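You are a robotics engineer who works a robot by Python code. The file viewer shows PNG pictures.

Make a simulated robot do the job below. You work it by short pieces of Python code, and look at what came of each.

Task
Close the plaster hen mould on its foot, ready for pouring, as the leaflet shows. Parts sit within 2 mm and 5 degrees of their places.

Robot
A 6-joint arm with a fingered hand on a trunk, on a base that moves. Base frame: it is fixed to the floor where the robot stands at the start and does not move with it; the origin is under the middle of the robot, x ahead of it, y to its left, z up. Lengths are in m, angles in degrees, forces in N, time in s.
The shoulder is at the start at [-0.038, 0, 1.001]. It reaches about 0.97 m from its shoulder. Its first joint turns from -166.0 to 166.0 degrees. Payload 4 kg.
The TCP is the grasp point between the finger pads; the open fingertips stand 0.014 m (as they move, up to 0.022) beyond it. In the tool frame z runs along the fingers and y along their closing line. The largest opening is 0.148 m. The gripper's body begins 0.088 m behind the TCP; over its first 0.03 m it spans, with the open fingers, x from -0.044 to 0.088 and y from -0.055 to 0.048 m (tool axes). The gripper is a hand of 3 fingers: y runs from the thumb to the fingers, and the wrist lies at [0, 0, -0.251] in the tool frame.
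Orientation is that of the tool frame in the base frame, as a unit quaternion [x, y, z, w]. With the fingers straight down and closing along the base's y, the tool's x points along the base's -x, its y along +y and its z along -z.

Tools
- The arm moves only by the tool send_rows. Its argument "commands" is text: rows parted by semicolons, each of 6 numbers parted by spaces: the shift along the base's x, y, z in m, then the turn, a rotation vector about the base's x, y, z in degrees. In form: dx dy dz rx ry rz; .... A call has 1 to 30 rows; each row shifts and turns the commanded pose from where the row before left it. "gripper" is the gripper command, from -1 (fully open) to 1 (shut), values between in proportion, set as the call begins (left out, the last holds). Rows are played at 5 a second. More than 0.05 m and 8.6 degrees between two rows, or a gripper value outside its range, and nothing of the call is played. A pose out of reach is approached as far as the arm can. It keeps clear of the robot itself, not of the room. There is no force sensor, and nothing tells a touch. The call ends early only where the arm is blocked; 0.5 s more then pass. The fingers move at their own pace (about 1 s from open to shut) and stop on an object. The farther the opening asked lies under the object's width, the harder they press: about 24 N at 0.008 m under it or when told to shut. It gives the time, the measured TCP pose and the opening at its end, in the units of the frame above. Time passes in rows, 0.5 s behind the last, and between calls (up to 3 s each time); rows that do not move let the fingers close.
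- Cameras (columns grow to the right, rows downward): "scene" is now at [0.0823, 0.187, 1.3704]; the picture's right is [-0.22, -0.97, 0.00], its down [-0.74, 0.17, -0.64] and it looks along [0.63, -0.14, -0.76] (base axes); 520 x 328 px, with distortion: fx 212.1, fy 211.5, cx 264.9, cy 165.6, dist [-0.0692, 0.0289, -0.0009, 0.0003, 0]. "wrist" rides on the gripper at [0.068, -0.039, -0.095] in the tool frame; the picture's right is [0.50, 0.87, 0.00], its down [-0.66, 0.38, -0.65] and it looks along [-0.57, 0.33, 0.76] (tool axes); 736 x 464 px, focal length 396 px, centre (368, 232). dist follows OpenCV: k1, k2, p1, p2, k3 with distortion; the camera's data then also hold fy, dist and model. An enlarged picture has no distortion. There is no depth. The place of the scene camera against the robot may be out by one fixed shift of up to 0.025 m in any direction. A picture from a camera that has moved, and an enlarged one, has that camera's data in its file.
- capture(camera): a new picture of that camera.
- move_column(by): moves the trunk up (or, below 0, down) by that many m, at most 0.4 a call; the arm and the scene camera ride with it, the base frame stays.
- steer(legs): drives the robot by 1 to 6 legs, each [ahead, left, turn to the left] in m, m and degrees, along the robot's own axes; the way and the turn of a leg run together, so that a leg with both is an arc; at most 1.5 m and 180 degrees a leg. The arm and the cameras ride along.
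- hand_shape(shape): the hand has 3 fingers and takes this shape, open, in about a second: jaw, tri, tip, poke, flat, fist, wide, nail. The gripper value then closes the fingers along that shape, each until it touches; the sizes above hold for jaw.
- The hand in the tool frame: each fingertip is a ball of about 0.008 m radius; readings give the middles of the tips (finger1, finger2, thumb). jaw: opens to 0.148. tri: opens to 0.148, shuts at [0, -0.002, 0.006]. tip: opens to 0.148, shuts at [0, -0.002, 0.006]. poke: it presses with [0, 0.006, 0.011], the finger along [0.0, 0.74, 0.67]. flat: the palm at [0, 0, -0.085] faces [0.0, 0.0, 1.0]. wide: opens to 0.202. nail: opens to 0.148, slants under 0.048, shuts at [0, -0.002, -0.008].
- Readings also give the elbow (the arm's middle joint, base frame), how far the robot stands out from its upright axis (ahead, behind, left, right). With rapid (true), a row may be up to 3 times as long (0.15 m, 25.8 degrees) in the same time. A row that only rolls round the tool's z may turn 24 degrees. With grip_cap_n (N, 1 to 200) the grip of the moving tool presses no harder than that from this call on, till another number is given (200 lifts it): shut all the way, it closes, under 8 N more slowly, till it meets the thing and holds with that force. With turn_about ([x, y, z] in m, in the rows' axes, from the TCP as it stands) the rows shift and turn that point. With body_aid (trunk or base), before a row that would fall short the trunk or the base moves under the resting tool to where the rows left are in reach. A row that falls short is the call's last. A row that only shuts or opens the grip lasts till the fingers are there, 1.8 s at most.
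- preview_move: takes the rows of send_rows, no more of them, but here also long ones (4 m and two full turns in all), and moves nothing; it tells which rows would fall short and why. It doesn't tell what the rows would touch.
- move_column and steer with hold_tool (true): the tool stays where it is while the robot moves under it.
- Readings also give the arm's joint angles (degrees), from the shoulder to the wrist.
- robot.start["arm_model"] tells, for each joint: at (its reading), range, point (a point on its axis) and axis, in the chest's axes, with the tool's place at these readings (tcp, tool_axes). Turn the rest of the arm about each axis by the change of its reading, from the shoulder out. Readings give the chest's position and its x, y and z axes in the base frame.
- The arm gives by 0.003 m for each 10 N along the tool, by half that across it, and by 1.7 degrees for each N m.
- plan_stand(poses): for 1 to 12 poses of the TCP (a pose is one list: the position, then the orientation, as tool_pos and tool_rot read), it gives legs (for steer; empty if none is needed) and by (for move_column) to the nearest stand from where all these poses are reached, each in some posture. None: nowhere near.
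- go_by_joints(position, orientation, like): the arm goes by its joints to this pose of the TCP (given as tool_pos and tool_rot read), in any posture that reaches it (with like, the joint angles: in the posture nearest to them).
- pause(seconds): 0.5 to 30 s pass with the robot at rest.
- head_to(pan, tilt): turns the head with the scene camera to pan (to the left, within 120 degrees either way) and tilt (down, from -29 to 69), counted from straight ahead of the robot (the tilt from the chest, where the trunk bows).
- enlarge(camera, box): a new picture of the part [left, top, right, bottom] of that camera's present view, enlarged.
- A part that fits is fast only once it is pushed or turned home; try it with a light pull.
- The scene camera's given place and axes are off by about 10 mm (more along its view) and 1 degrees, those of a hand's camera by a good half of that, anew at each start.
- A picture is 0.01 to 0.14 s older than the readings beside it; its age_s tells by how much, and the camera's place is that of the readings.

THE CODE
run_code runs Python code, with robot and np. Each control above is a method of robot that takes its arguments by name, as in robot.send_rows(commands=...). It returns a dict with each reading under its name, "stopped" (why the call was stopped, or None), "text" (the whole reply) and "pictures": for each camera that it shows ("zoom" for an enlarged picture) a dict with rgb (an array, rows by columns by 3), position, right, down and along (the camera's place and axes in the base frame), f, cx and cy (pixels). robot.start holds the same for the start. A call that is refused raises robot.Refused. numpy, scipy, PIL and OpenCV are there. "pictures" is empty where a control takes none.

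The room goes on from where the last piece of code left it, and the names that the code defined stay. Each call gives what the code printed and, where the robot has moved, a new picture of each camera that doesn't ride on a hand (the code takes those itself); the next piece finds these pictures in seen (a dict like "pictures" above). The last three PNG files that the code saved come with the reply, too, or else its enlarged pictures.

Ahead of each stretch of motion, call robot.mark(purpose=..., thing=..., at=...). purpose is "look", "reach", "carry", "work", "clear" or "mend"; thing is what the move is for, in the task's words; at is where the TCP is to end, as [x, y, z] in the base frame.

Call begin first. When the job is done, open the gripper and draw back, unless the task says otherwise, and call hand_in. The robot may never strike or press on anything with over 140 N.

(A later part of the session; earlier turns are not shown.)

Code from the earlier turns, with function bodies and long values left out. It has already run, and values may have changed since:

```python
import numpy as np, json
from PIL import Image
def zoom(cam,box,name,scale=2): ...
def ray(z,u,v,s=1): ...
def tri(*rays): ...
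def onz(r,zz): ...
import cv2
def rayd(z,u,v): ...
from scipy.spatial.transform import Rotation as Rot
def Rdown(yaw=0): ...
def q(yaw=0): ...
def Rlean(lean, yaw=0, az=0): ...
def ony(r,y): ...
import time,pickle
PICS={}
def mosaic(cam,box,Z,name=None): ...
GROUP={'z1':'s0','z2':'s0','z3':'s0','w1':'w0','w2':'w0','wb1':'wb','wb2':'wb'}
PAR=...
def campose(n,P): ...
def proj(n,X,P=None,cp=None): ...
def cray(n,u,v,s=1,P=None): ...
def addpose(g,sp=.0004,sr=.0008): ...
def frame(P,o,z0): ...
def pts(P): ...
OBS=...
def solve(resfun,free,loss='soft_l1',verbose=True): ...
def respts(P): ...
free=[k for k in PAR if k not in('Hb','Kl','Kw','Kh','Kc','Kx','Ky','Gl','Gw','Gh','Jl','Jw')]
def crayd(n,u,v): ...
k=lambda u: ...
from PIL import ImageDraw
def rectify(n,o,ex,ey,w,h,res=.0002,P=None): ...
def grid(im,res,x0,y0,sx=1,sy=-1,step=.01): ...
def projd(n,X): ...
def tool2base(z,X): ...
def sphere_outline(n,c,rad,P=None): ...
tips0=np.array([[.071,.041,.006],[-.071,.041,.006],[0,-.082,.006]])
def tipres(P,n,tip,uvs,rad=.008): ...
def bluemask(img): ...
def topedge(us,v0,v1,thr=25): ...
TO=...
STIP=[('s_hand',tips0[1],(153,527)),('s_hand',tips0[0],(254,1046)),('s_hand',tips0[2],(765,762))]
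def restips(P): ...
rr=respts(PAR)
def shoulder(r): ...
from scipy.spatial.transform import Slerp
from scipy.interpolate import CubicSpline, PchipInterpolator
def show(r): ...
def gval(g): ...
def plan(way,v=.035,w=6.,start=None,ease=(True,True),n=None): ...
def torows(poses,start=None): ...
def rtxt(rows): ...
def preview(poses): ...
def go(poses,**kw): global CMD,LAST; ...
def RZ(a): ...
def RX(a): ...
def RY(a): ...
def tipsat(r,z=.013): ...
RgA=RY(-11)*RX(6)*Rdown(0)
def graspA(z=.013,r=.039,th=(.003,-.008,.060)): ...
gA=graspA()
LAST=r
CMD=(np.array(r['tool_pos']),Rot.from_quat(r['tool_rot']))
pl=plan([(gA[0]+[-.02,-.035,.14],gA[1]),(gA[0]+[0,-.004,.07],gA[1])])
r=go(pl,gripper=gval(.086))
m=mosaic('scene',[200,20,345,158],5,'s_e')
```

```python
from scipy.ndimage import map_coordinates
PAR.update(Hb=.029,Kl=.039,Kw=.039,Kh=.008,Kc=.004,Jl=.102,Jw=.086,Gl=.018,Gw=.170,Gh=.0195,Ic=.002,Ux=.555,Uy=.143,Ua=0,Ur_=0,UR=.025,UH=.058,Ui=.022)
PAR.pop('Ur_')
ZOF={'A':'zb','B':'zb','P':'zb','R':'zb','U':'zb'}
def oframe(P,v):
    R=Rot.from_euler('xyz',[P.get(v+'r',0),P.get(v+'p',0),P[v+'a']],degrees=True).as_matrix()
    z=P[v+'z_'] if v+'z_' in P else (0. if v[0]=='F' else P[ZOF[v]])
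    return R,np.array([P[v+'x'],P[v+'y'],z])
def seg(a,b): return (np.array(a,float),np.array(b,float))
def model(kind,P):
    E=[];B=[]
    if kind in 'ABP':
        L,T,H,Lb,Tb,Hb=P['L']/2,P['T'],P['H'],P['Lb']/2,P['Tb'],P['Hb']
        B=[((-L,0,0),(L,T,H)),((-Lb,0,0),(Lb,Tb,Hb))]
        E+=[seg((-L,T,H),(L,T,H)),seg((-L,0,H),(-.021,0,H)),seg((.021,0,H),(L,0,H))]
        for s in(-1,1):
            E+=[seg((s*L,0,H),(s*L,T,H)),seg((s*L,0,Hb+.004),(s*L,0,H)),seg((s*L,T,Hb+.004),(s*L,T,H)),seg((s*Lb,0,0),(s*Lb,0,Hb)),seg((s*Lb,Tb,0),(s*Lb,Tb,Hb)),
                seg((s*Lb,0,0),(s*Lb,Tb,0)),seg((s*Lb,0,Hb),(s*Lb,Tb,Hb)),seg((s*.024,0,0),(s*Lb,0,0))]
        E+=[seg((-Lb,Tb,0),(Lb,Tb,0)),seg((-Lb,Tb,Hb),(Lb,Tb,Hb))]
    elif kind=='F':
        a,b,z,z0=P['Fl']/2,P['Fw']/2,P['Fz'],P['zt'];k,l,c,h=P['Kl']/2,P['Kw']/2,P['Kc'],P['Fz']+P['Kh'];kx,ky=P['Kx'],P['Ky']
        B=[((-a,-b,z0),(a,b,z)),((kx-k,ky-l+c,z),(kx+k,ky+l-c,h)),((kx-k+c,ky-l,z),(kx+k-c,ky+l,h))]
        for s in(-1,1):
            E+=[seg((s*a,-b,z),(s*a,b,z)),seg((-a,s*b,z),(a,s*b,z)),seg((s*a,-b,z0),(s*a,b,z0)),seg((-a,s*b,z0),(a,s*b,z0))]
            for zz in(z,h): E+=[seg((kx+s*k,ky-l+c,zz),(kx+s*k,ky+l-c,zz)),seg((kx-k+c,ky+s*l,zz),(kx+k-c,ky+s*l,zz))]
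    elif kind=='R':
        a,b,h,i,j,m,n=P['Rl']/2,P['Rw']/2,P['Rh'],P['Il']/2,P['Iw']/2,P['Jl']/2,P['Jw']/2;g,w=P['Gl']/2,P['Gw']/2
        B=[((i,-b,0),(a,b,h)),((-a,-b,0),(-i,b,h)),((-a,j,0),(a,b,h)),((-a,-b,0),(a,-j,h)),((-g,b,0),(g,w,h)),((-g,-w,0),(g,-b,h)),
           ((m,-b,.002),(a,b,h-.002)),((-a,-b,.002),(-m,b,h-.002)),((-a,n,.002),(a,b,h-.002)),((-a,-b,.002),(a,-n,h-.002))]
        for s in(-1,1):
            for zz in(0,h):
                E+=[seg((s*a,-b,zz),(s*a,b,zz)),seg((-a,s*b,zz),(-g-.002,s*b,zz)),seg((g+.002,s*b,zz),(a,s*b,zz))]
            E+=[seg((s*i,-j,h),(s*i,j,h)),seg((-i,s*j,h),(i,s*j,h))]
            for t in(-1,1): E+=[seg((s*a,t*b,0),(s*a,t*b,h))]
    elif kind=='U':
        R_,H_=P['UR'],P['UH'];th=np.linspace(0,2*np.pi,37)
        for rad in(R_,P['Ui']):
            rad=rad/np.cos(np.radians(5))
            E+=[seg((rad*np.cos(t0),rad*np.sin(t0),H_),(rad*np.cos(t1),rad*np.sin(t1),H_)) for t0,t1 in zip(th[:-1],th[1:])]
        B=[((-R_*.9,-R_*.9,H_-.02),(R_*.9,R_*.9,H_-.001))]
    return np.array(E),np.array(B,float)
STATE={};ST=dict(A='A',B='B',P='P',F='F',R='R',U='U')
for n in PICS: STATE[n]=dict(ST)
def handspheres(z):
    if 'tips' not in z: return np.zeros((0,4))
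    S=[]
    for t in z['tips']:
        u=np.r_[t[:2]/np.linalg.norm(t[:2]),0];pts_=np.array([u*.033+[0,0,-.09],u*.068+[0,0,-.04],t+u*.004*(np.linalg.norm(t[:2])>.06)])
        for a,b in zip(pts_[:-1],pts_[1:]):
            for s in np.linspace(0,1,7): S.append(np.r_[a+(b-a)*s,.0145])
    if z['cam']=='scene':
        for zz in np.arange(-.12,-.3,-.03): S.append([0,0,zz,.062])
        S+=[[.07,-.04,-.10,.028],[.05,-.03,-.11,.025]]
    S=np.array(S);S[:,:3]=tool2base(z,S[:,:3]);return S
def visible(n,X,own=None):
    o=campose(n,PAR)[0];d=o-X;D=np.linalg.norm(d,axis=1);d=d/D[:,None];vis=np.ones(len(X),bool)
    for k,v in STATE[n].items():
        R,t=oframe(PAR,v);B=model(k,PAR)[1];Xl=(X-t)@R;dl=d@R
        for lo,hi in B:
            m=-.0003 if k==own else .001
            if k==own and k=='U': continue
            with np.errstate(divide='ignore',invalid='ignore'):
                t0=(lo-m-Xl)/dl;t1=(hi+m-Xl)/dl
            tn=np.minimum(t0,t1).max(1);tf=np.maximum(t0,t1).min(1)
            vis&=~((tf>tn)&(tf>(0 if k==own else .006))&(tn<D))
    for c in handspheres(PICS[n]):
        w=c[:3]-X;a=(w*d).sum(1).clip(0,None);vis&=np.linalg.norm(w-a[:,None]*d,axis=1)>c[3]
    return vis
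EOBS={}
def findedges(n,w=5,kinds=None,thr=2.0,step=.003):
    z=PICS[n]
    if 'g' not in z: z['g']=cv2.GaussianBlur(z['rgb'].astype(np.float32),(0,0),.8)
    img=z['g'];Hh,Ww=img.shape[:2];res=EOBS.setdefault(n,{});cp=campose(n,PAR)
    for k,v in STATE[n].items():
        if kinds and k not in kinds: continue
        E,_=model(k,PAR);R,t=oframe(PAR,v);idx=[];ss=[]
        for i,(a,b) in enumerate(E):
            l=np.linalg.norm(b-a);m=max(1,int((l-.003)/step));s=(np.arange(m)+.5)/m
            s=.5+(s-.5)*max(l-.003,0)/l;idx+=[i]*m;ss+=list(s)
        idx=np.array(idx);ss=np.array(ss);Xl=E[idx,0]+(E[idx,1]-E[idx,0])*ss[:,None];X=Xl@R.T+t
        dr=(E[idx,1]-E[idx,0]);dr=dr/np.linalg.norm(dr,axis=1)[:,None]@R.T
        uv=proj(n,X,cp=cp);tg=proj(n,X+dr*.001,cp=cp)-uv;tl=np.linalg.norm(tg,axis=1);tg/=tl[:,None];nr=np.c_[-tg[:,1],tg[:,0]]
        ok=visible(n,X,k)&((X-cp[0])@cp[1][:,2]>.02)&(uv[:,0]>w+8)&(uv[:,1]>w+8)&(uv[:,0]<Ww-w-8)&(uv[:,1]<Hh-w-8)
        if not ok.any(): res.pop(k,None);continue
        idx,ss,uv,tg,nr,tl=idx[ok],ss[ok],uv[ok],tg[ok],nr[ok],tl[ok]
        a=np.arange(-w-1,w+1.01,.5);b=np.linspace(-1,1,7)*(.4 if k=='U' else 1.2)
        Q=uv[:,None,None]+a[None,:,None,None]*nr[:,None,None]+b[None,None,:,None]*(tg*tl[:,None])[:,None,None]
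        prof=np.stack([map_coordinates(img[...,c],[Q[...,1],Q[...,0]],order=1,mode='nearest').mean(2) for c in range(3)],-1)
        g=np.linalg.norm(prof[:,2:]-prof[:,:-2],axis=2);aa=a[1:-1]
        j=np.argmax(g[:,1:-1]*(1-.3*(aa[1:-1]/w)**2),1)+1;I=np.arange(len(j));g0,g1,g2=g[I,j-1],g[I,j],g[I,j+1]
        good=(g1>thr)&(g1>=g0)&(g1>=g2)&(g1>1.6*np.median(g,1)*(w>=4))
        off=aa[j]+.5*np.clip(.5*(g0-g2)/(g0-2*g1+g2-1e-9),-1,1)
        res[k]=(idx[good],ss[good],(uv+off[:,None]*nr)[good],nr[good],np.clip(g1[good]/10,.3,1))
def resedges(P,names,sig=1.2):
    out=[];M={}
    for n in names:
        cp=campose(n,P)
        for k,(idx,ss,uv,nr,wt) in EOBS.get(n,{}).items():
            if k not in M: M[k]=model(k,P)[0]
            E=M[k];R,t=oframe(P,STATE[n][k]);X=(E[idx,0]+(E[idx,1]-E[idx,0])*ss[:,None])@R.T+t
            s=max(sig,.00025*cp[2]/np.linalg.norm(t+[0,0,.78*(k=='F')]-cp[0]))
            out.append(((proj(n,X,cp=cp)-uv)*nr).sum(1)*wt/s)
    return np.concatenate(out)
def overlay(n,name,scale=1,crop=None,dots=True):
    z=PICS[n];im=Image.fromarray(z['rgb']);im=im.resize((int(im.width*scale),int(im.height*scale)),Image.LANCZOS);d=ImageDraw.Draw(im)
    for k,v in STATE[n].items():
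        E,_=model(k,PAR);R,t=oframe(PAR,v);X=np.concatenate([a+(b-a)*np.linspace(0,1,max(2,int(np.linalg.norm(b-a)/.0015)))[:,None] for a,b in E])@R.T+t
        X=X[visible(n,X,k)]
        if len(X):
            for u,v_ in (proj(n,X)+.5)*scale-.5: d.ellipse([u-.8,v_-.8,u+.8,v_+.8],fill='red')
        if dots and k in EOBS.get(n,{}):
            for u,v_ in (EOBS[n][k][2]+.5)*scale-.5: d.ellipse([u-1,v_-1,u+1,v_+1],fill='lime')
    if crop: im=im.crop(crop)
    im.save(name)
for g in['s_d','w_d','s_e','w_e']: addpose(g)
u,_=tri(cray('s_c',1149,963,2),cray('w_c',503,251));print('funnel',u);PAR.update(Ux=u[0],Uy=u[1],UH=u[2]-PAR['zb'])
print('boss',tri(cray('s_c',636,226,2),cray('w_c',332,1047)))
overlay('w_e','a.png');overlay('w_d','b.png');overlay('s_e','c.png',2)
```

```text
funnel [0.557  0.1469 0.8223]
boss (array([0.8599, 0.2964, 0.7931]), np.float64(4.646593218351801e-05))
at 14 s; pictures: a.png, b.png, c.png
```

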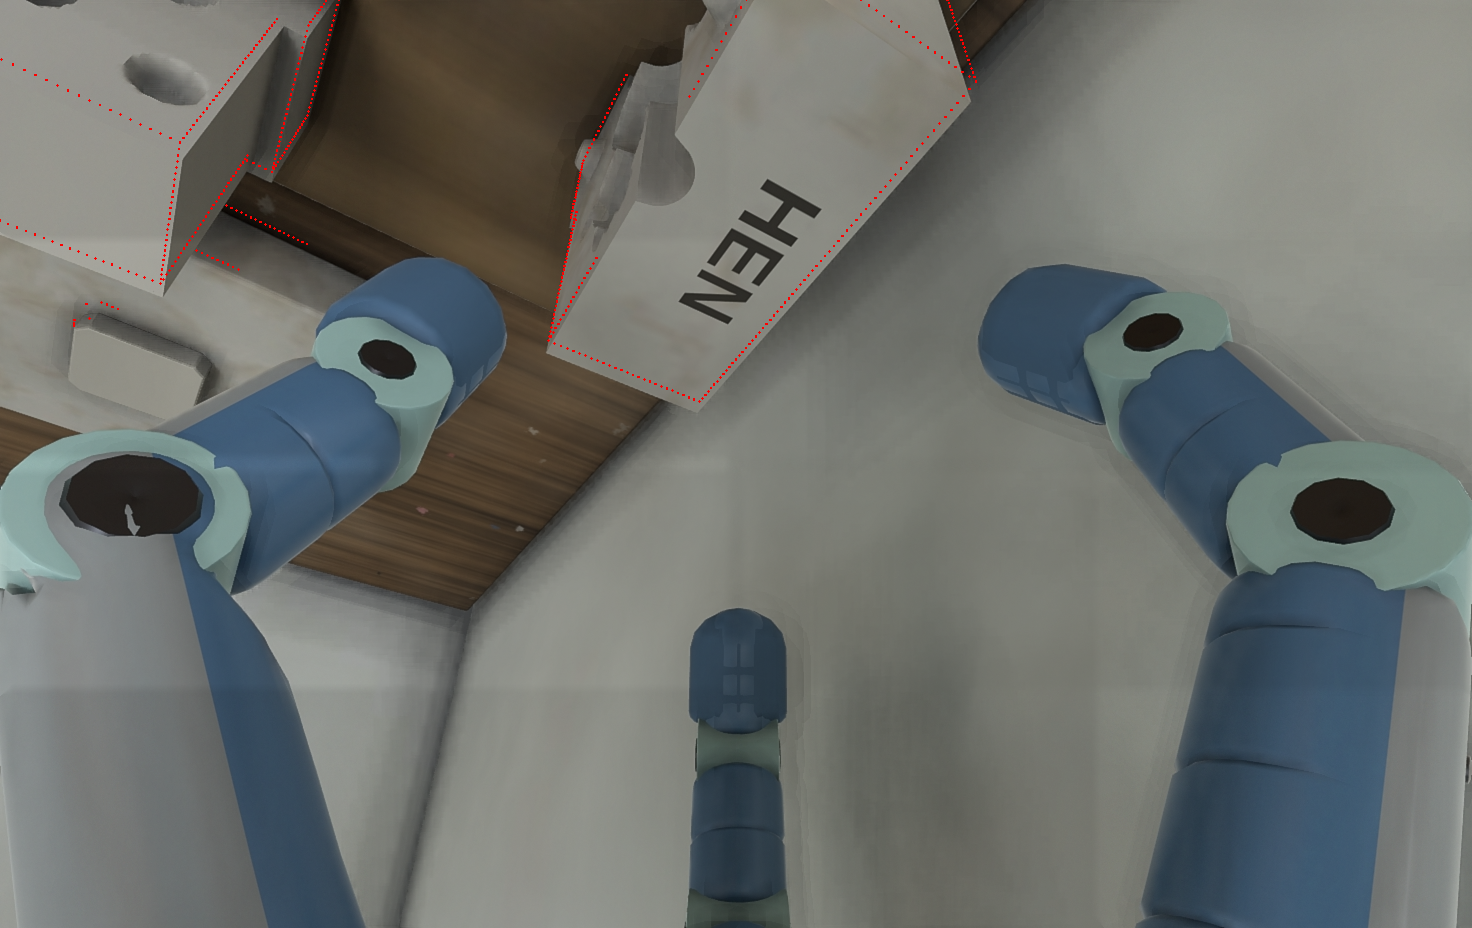

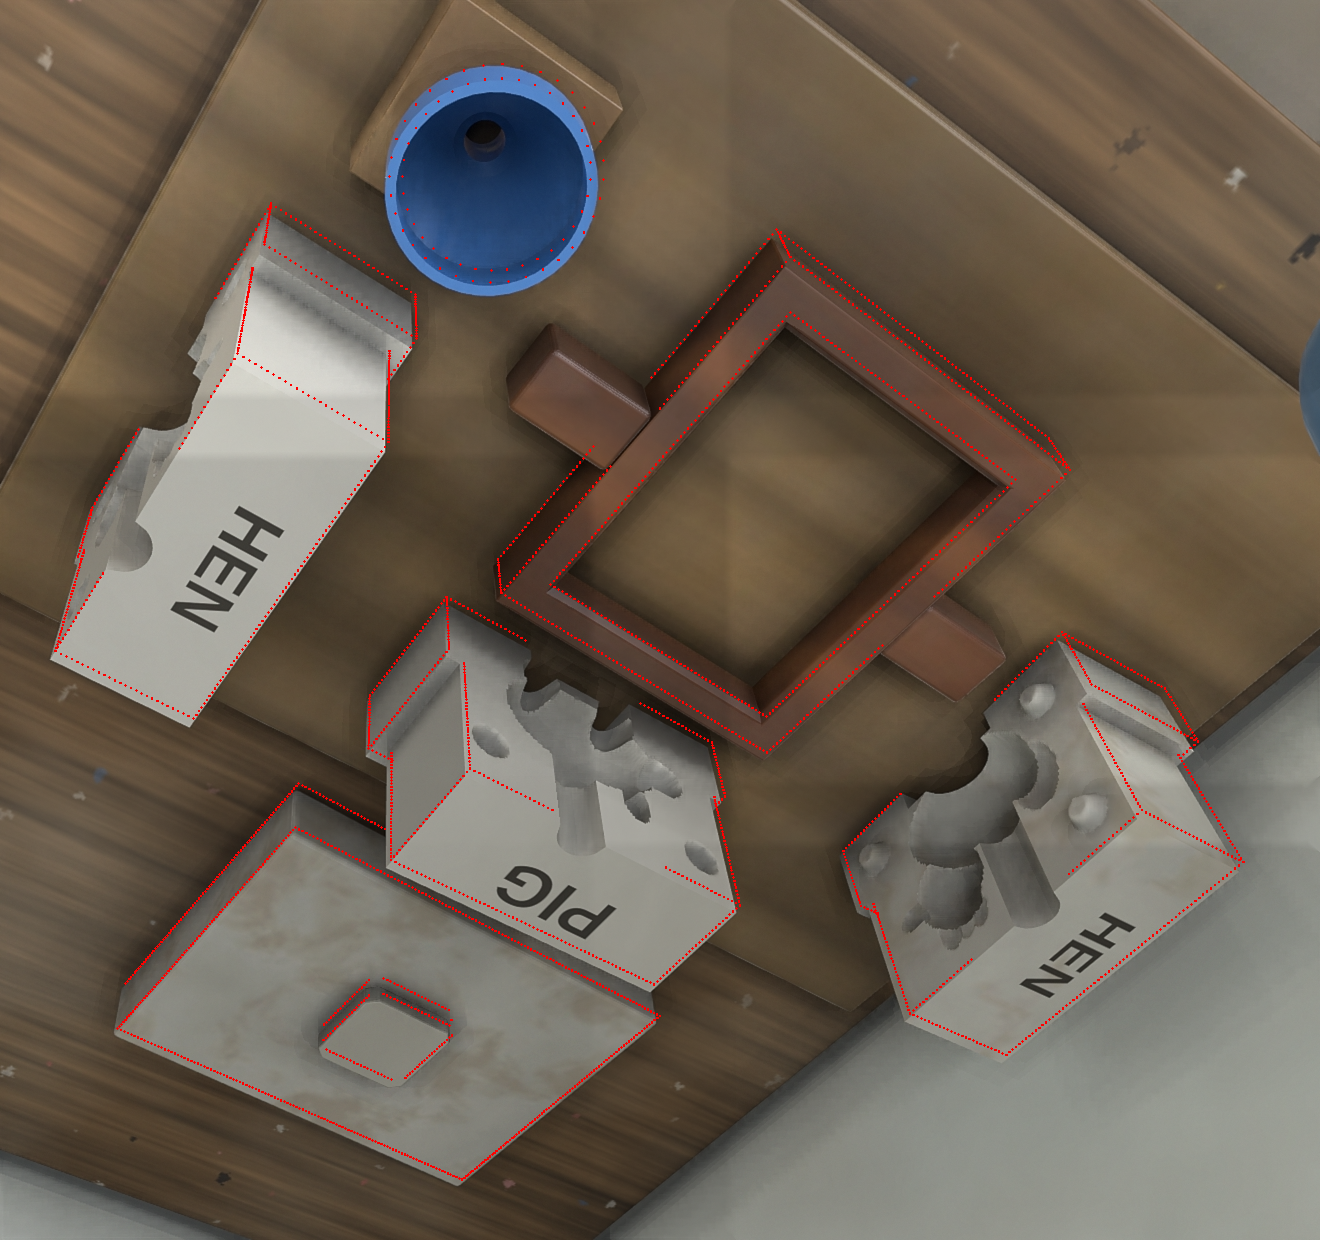

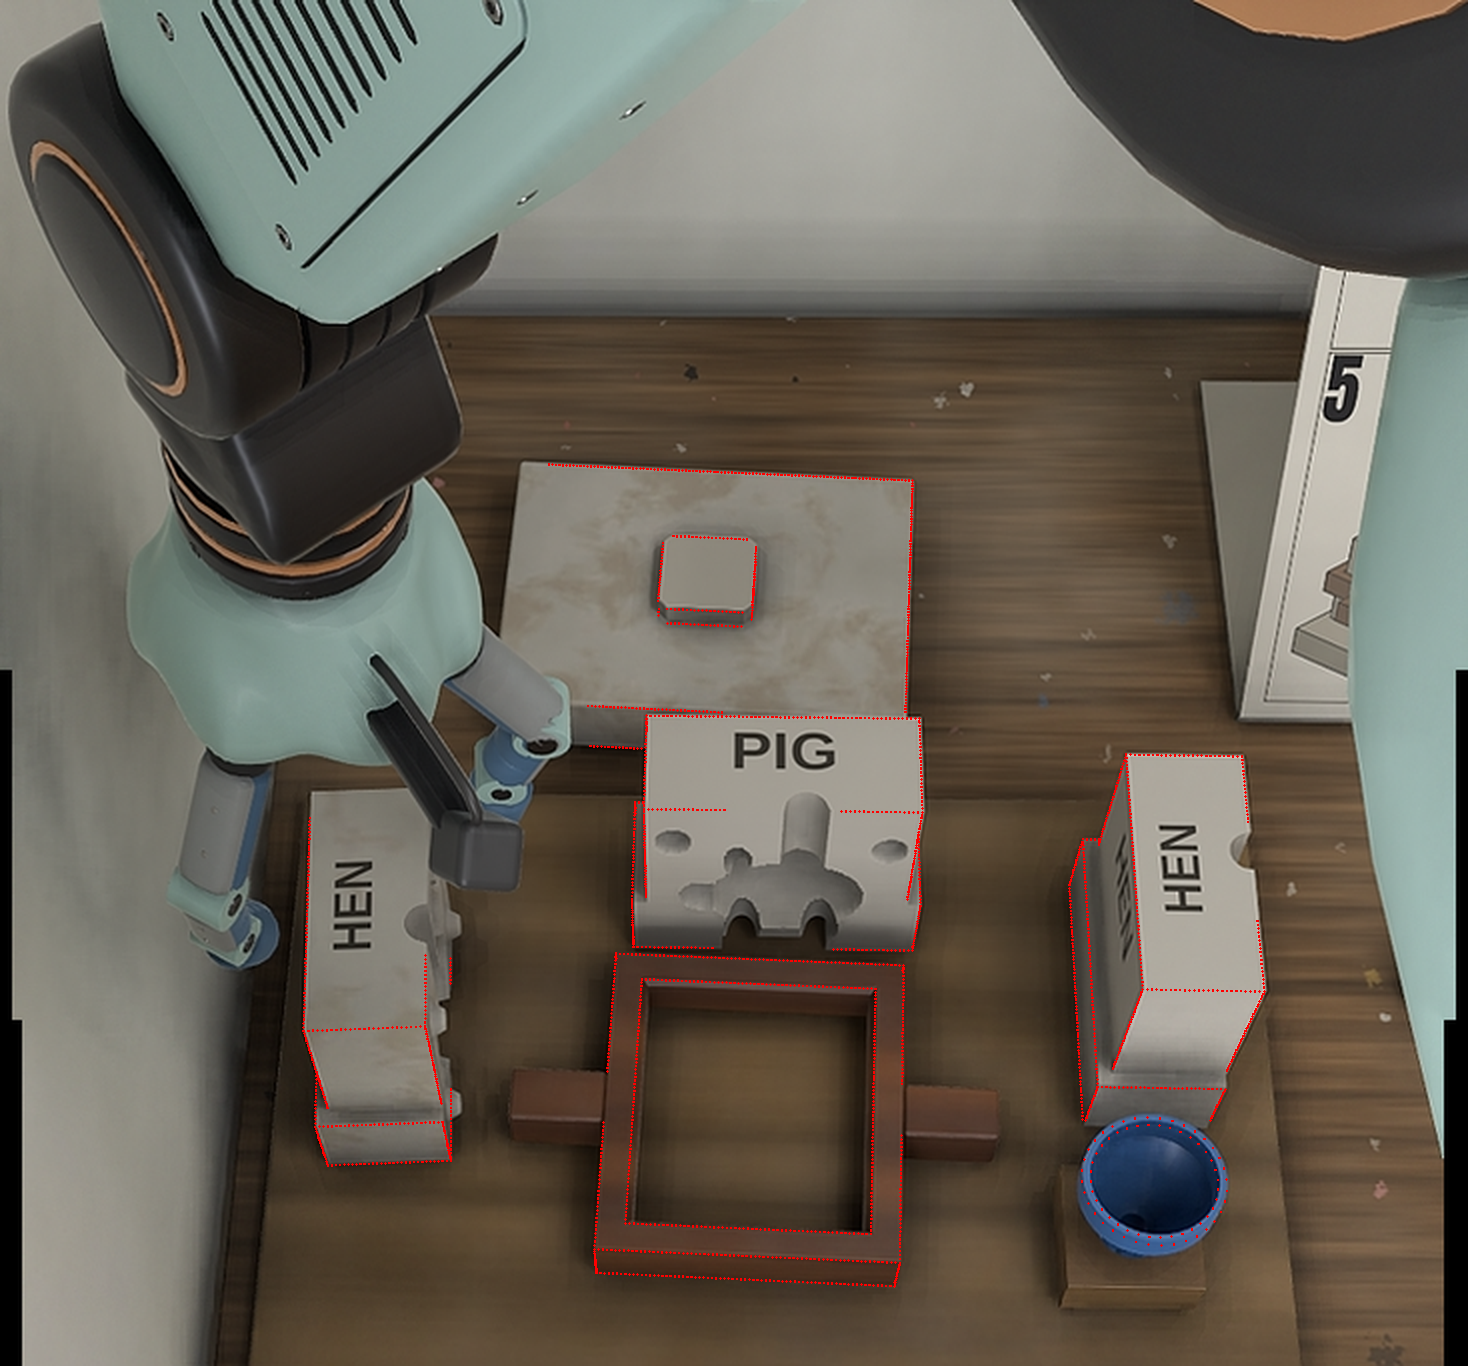

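```python
for n in['w1','wb1','w_c','w_d','w_e']:
    z=PICS[n];R=np.array([z['right'],z['down'],z['along']]).T
    tp=z.get('tool_pos',{'w1':[0.3455,-0.0081,0.9855],'wb1':[0.3447,-0.0091,1.1038]}.get(n));Rt=Rot.from_quat(z.get('tool_rot',[0,1,0,0]))
    print(n,Rt.inv().apply(z['position']-np.array(tp)),(Rt.inv()*Rot.from_matrix(R)).as_euler('ZXZ',degrees=True))
for n in['s3','s_c','s_d','s_e']: z=PICS[n];print(n,z['position'],z['right'],z['along'])
OBS['w_e']=(1,dict(Atff=(547,353),Atbf=(697,412),Atbn=(970,101),Ptfn=(183,160),Ptbn=(164,296)))
OBS['w_d']=(1,dict(Btff=(50,659),Btbf=(190,727),Btbn=(385,452),FtFR=(114,1032),FtFL=(459,1186),Ptbf=(387,866),Ptfn=(737,911),Atbf=(1003,1062),Atff=(905,1019),Atbn=(1242,867),RtFL=(765,758),RtFR=(496,601)))
for g in['s0','w0','wb','s1','s3','s_c','w_c','s_d','w_d','s_e','w_e']: addpose(g,.0008,.002 if g[0]=='w' else .001)
free1=free+[g+'_'+k for g in('w_d','w_e') for k in 'xyzabc']
s=solve(lambda P:np.r_[respts(P),restips(P)],free1)
for g in['w0','wb','w_c','w_d','w_e']: print(g,np.array([PAR[g+'_'+k] for k in 'xyz'])*1000,np.degrees([PAR[g+'_'+k] for k in 'abc']))
```

```text
w1 [ 0.0671 -0.0407 -0.0934] [-119.8403   40.7412  179.8593]
wb1 [ 0.0673 -0.0378 -0.0947] [-120.0902   40.8121 -179.9822]
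w_c [ 0.0673 -0.0389 -0.0949] [-119.97     40.8588  179.9065]
w_d [ 0.066  -0.039  -0.0945] [-119.8704   40.8775  179.9289]
w_e [ 0.0668 -0.0377 -0.0953] [-119.9404   40.7557 -179.9272]
s3 [0.0416 0.21   1.4605] [ 0.0003 -1.      0.    ] [ 0.363   0.0001 -0.9318]
s_c [0.2272 0.2751 1.4605] [ 0.0003 -1.      0.    ] [ 0.362   0.0001 -0.9322]
s_d [0.2272 0.3253 1.4605] [ 0.0003 -1.      0.0004] [ 0.362  -0.0002 -0.9322]
s_e [0.2272 0.325  1.4606] [ 0.0003 -1.      0.    ] [ 0.362   0.0001 -0.9322]
wrx=0.0064±0.0019; wry=0.0064±0.0021; wrz=-0.0093±0.0021; wtx=-0.0023±0.0012; wty=-0.0062±0.0007; wtz=-0.0058±0.0013; srx=-0.0002±0.0020; sry=-0.0033±0.0024; srz=0.0151±0.0021; stx=0.0011±0.0064; sty=0.0045±0.0041; stz=0.0015±0.0051; sbx=-0.0043±0.0037; sby=-0.0053±0.0067; sbz=-0.0076±0.0054; wf=-0.0021±0.0022; sf=0.0007±0.0020; zb=0.7675±0.0014; L=0.1001±0.0003; T=0.0419±0.0002; H=0.0845±0.0003; Lb=0.1108±0.0006; Tb=0.0470±0.0003; Ax=0.6555±0.0013; Ay=0.4006±0.0013; Aa=1.4171±0.1656; Bx=0.6642±0.0012; By=0.1082±0.0009; Ba=-2.2275±0.1548; Px=0.6933±0.0013; Py=0.2733±0.0011; Pa=-91.9422±0.1850; Fx=0.8620±0.0018; Fy=0.2960±0.0014; Fa=-4.6502±0.1589; Fl=0.1290±0.0006; Fw=0.1695±0.0006; Fz=0.7838±0.0017; zt=0.7596±0.0018; Rx=0.6116±0.0012; Ry=0.2842±0.0011; Ra=-3.7780±0.1475; Rl=0.1273±0.0004; Rw=0.1110±0.0004; Rh=0.0196±0.0004; Il=0.1051±0.0004; Iw=0.0897±0.0004
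w0 [-0.0168  0.4744  0.296 ] [ 0.0888 -0.0591  0.0691]
wb [0. 0. 0.] [-0.  0.  0.]
w_c [ 0.8819 -0.2799  0.5881] [-0.083   0.0149 -0.0538]
w_d [-0.3939  0.1483 -0.5426] [ 0.0356  0.0518 -0.009 ]
w_e [-0.3413 -0.4356 -0.4884] [-0.0481 -0.0036  0.0035]
at 14 s; pictures: none, as the robot has not moved
```

```python
NAMES=['z1','z2','z3','s1','s3','w1','w2','wb1','wb2','w_c','s_c','w_d','s_d','w_e','s_e']
for g in['s0','w0','wb','s1','s3','s_c','w_c','s_d','w_d','s_e','w_e']: addpose(g,.0007 if g[0]=='w' else .0005,.0015 if g[0]=='w' else .0008)
def posekeys(names): return [g+'_'+k for g in sorted({GROUP.get(n,n) for n in names}) for k in 'xyzabc']
CAMK=['wrx','wry','wrz','wtx','wty','wtz','srx','sry','srz','stx','sty','stz','sbx','sby','sbz','wf','sf']
GEO=['zb','L','T','H','Lb','Tb','Hb','Fl','Fw','Fz','zt','Kl','Kw','Kh','Kx','Ky','Rl','Rw','Rh','Il','Iw','UR','UH','Ui']
OBJ=[o+k for o in 'ABPFR' for k in 'xya']+['Ux','Uy']
t=time.time()
for n in('wb1','wb2'): findedges(n,8)
solve(lambda P:resedges(P,['wb1','wb2']),posekeys(['wb1']),loss='cauchy',verbose=False)
for w in(5,3):
    for n in NAMES: findedges(n,w)
    s=solve(lambda P:np.r_[resedges(P,NAMES),restips(P)],CAMK+GEO+OBJ+posekeys(NAMES),loss='cauchy',verbose=w==3)
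    print(len(s.fun),np.median(np.abs(s.fun)),time.time()-t)
for g in['w0','wb','w_c','w_d','w_e','s0','s1','s3','s_c','s_d','s_e']: print(g,np.array([PAR[g+'_'+k] for k in 'xyz'])*1000,np.degrees([PAR[g+'_'+k] for k in 'abc']))
overlay('w_e','a.png');overlay('w_d','b.png')
```

```text
12627 0.14116305118416 42.49074721336365
wrx=0.0063±0.0009; wry=0.0056±0.0013; wrz=-0.0090±0.0013; wtx=-0.0026±0.0012; wty=-0.0057±0.0006; wtz=-0.0065±0.0012; srx=-0.0008±0.0007; sry=-0.0016±0.0008; srz=0.0166±0.0014; stx=0.0005±0.0064; sty=0.0032±0.0027; stz=0.0037±0.0042; sbx=-0.0049±0.0021; sby=-0.0043±0.0065; sbz=-0.0070±0.0047; wf=0.0008±0.0009; sf=0.0000±0.0014; zb=0.7678±0.0013; L=0.1001±0.0002; T=0.0421±0.0001; H=0.0850±0.0001; Lb=0.1101±0.0002; Tb=0.0470±0.0001; Hb=0.0299±0.0001; Fl=0.1301±0.0003; Fw=0.1697±0.0003; Fz=0.7847±0.0013; zt=0.7614±0.0013; Kl=0.0392±0.0002; Kw=0.0391±0.0002; Kh=0.0083±0.0002; Kx=0.0005±0.0002; Ky=0.0001±0.0001; Rl=0.1272±0.0002; Rw=0.1113±0.0002; Rh=0.0198±0.0001; Il=0.1048±0.0002; Iw=0.0898±0.0002; UR=0.0250±0.0001; UH=0.0550±0.0002; Ui=0.0224±0.0000; Ax=0.6558±0.0011; Ay=0.4001±0.0012; Aa=1.2587±0.0870; Bx=0.6641±0.0010; By=0.1082±0.0010; Ba=-2.2738±0.0856; Px=0.6931±0.0011; Py=0.2731±0.0011; Pa=-91.9390±0.0887; Fx=0.8613±0.0012; Fy=0.2955±0.0012; Fa=-4.7082±0.0873; Rx=0.6119±0.0010; Ry=0.2843±0.0011; Ra=-3.9034±0.0854; Ux=0.5587±0.0010; Uy=0.1476±0.0010
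12858 0.11262181366770763 67.18906211853027
w0 [-0.0515  1.5563  0.4286] [ 0.0978 -0.0649  0.0567]
wb [ 0.3621 -0.4646  0.0898] [-0.01   -0.0098 -0.0533]
w_c [ 0.4946 -0.2237  0.0104] [ 0.0105  0.0296 -0.0368]
w_d [-1.2912  0.4802 -0.0348] [-0.0186  0.0517  0.0719]
w_e [-0.1172 -0.3557 -0.7904] [-0.05   -0.0068 -0.0252]
s0 [0.0135 0.0261 0.0097] [-0.0191 -0.0029  0.0154]
s1 [-0.224  -0.1716  0.3119] [-0.0009  0.012   0.0115]
s3 [ 0.0297 -0.0496  0.0814] [-0.0043  0.0168  0.0027]
s_c [ 0.1836 -0.0459 -0.0888] [ 0.0162 -0.0068 -0.0151]
s_d [-0.135   0.1348 -0.2432] [ 0.0035 -0.0185 -0.0149]
s_e [ 0.1178  0.0986 -0.056 ] [-0.0022  0.0034 -0.0056]
at 14 s; pictures: a.png, b.png
```

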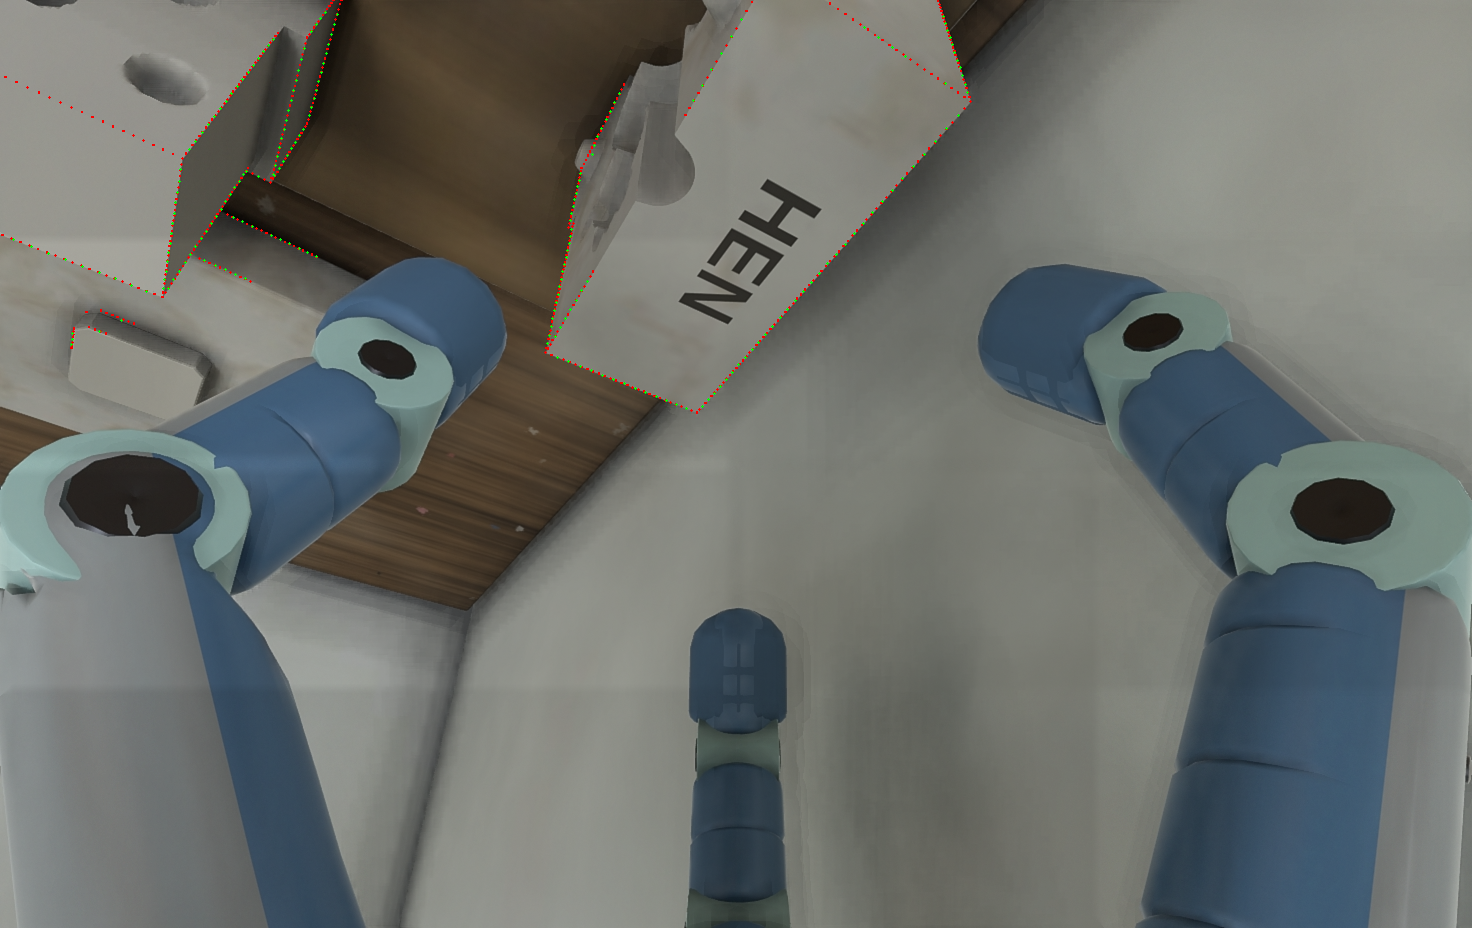

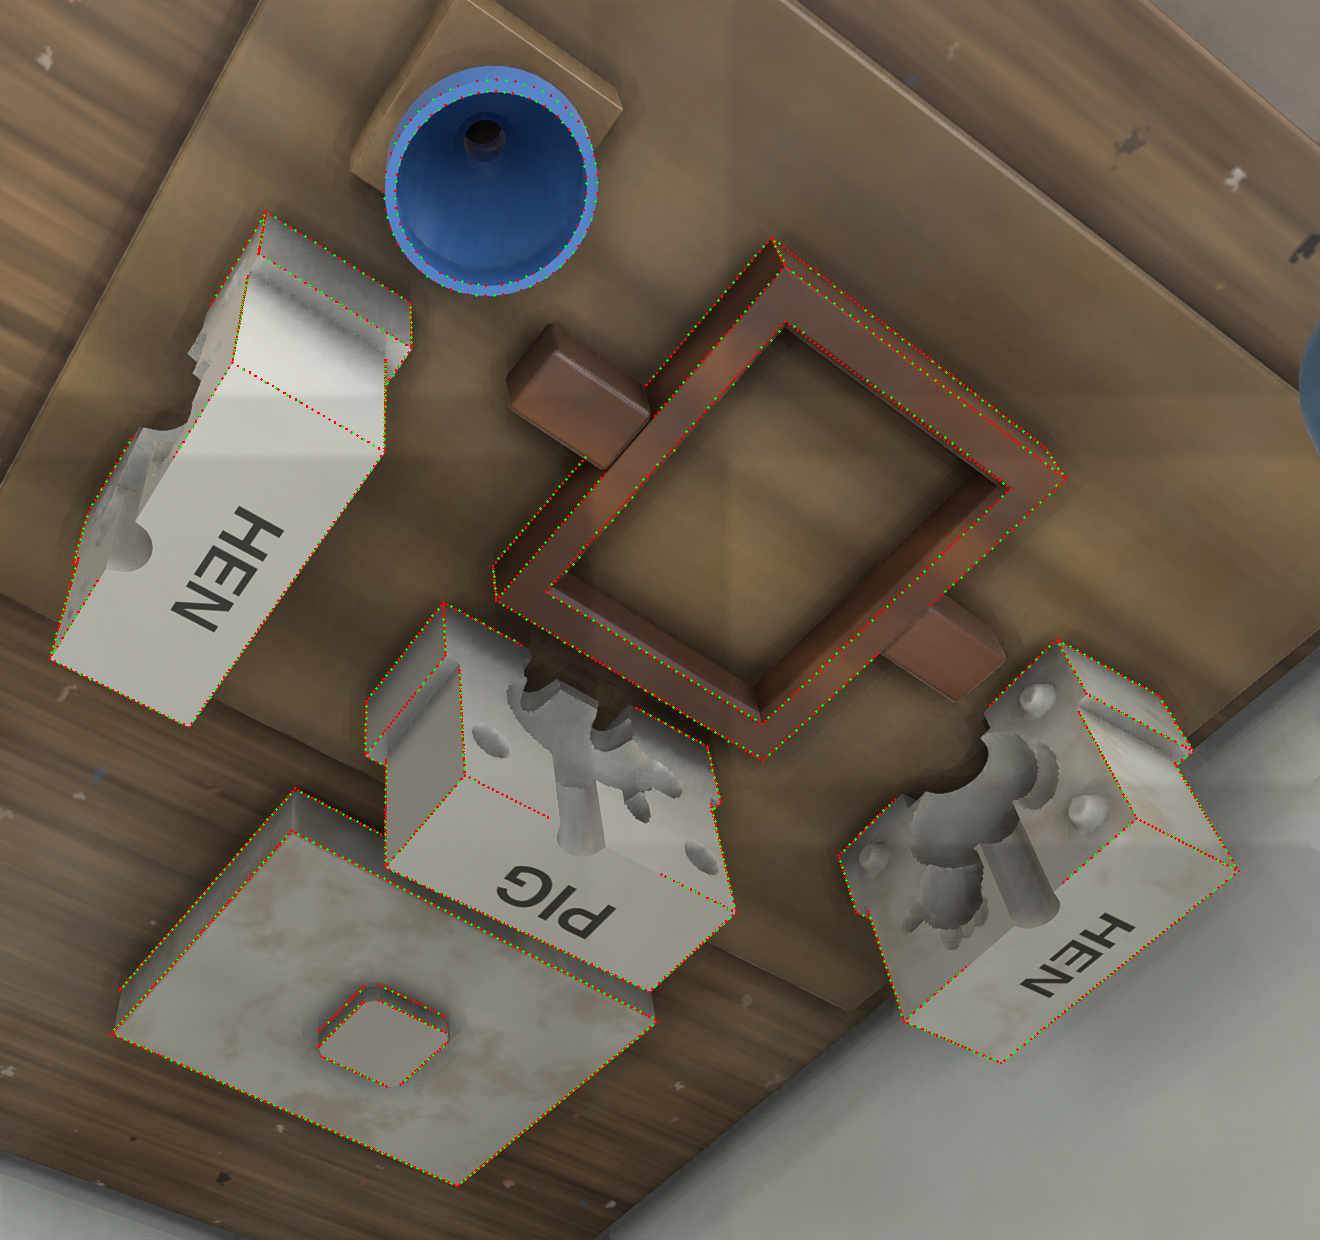

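```python
gA=graspA(z=.0055,th=(.003,-.008,.059));print(gA[0])
robot.mark(purpose='reach',thing='first hen half (with keys)',at=[float(x) for x in gA[0].round(4)])
pl=plan([(gA[0]+[0,.001,.035],gA[1]),(gA[0]+[0,.001,0],gA[1])],v=.018)
r=go(pl)
def snap(tag,wbox=None,wZ=2,sbox=[200,20,345,158],sZ=6):
    out=[]
    for c,box,Z in(('wrist',wbox or [0,0,736,464],wZ),('scene',sbox,sZ)):
        n=c[0]+'_'+tag;mosaic(c,box,Z,n);STATE[n]=dict(ST);addpose(n,.0007 if c=='wrist' else .0004,.0015 if c=='wrist' else .0006);PICS[n]['cmd']=CMD;out.append(n)
    return out
ns=snap('f',sbox=[205,60,291,150])
overlay('w_f','a.png');overlay('s_f','b.png',2)
F=oframe(PAR,'A');print((tool2base(PICS['w_f'],PICS['w_f']['tips'])-F[1])@F[0])
```

```text
tips in A frame [[-0.0313  0.0502  0.0586]
 [ 0.035   0.0502  0.0714]
 [ 0.003  -0.008   0.059 ]]
[0.6563 0.4303 0.8361]
t 15.9 pos [0.6567, 0.4316, 0.8362] rot [-0.018, 0.994, 0.055, 0.094] gap 0.0851 
tips [[0.044, 0.0245, 0.0049], [-0.0434, 0.0252, 0.0055], [-0.0004, -0.0512, 0.0057]] 
q [-32.5, 41.6, 0.0, 96.4, -11.4, 23.2, -50.3] stopped None trunk [-0.269, 0.047]
err mm [0.4 0.3 0.1] deg [0.19 0.12 0.26]
[[-0.0413  0.0562  0.0579]
 [ 0.0447  0.0573  0.0739]
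 [ 0.0043 -0.0188  0.0575]]
at 16 s; pictures: scene, a.png, b.png
```

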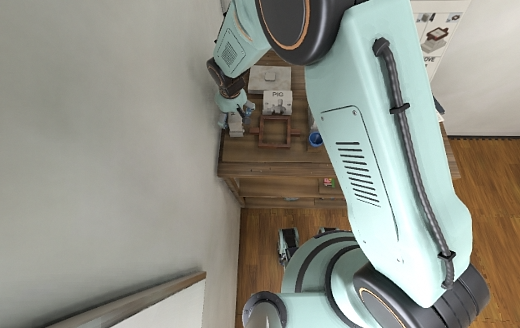

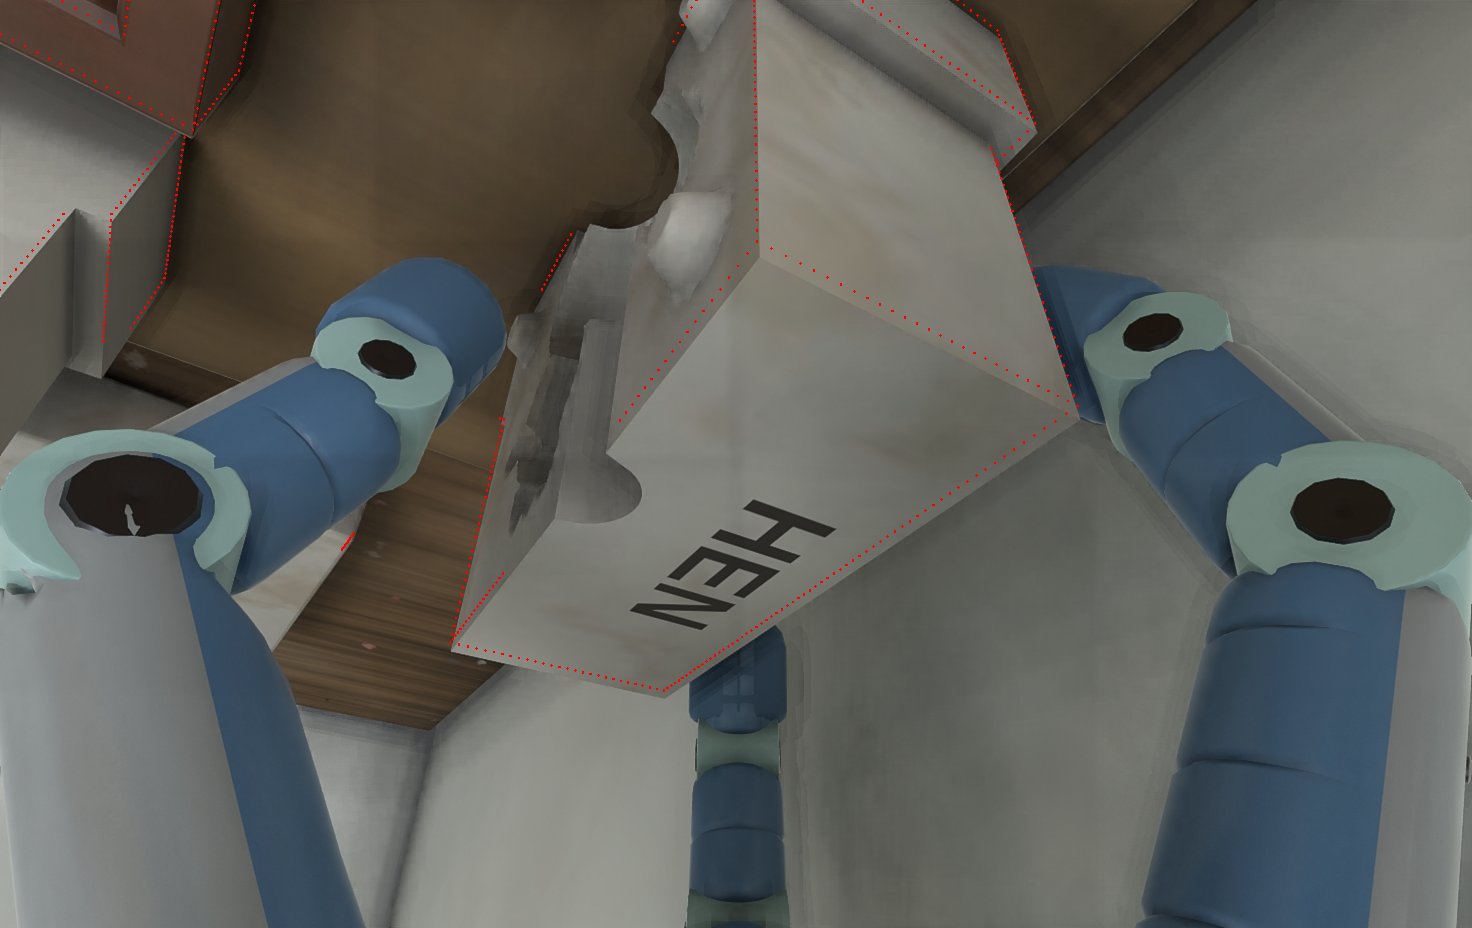

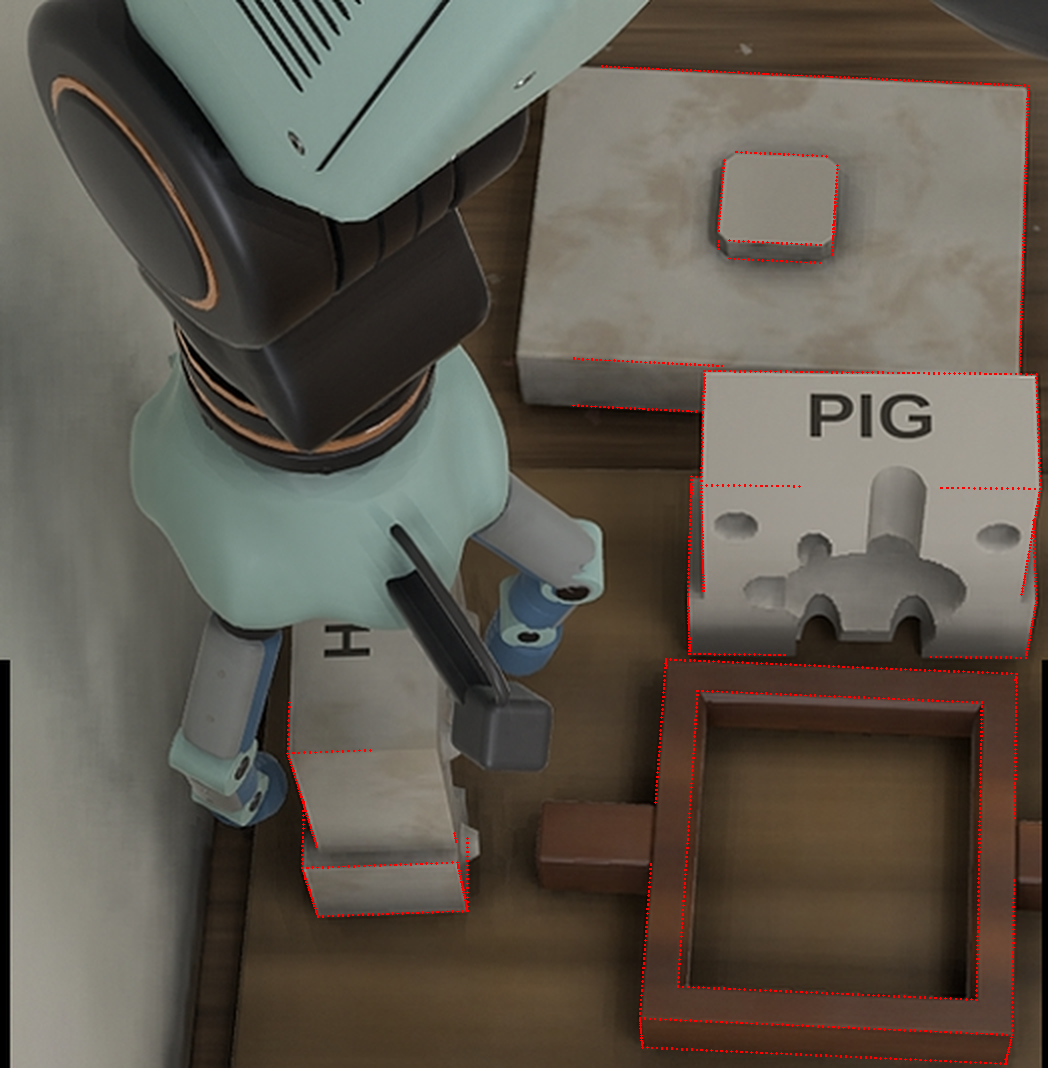

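```python
zoom('scene',[408,5,472,65],'c.png')
def fitcam(n,kinds=None,ws=(14,6,3)):
    for w in ws:
        findedges(n,w,kinds)
        solve(lambda P:resedges({**P},[n]),posekeys([n]),loss='cauchy' if w<10 else 'soft_l1',verbose=False)
    print(n,(np.array([PAR[n+'_'+k] for k in 'xyz'])*1000).round(2),np.degrees([PAR[n+'_'+k] for k in 'abc']).round(2),{k:len(v[0]) for k,v in EOBS[n].items()},np.median(np.abs(resedges(PAR,[n]))).round(2))
fitcam('w_f');NAMES+=['w_f']
robot.mark(purpose='reach',thing='first hen half (with keys)',at=[float(x) for x in gA[0].round(4)])
r=robot.send_rows(commands='0 0 0 0 0 0',gripper=1.0,grip_cap_n=22);LAST=r;show(r)
ns=snap('g',sbox=[205,60,291,150])
overlay('w_g','a.png');overlay('s_g','b.png',2)
F=oframe(PAR,'A');print((tool2base(PICS['w_g'],PICS['w_g']['tips'])-F[1])@F[0])
```

```text
w_f [-0.43 -0.47 -1.36] [-0.03 -0.02  0.03] {'A': 150, 'P': 42, 'F': 3, 'R': 26} 0.07
t 17.6 pos [0.6567, 0.4329, 0.8361] rot [-0.018, 0.994, 0.055, 0.094] gap 0.0563 
tips [[0.0282, 0.0173, 0.0054], [-0.0261, 0.0164, 0.0061], [-0.0006, -0.0401, 0.0062]] 
q [-32.5, 41.5, 0.0, 96.4, -11.4, 23.2, -50.3] stopped None trunk [-0.269, 0.047]
err mm [ 0.4  1.6 -0. ] deg [0.19 0.12 0.26]
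[[-0.0254  0.0505  0.0596]
 [ 0.028   0.0499  0.069 ]
 [ 0.0044 -0.0064  0.0581]]
at 18 s; pictures: scene, c.png, a.png, b.png
```

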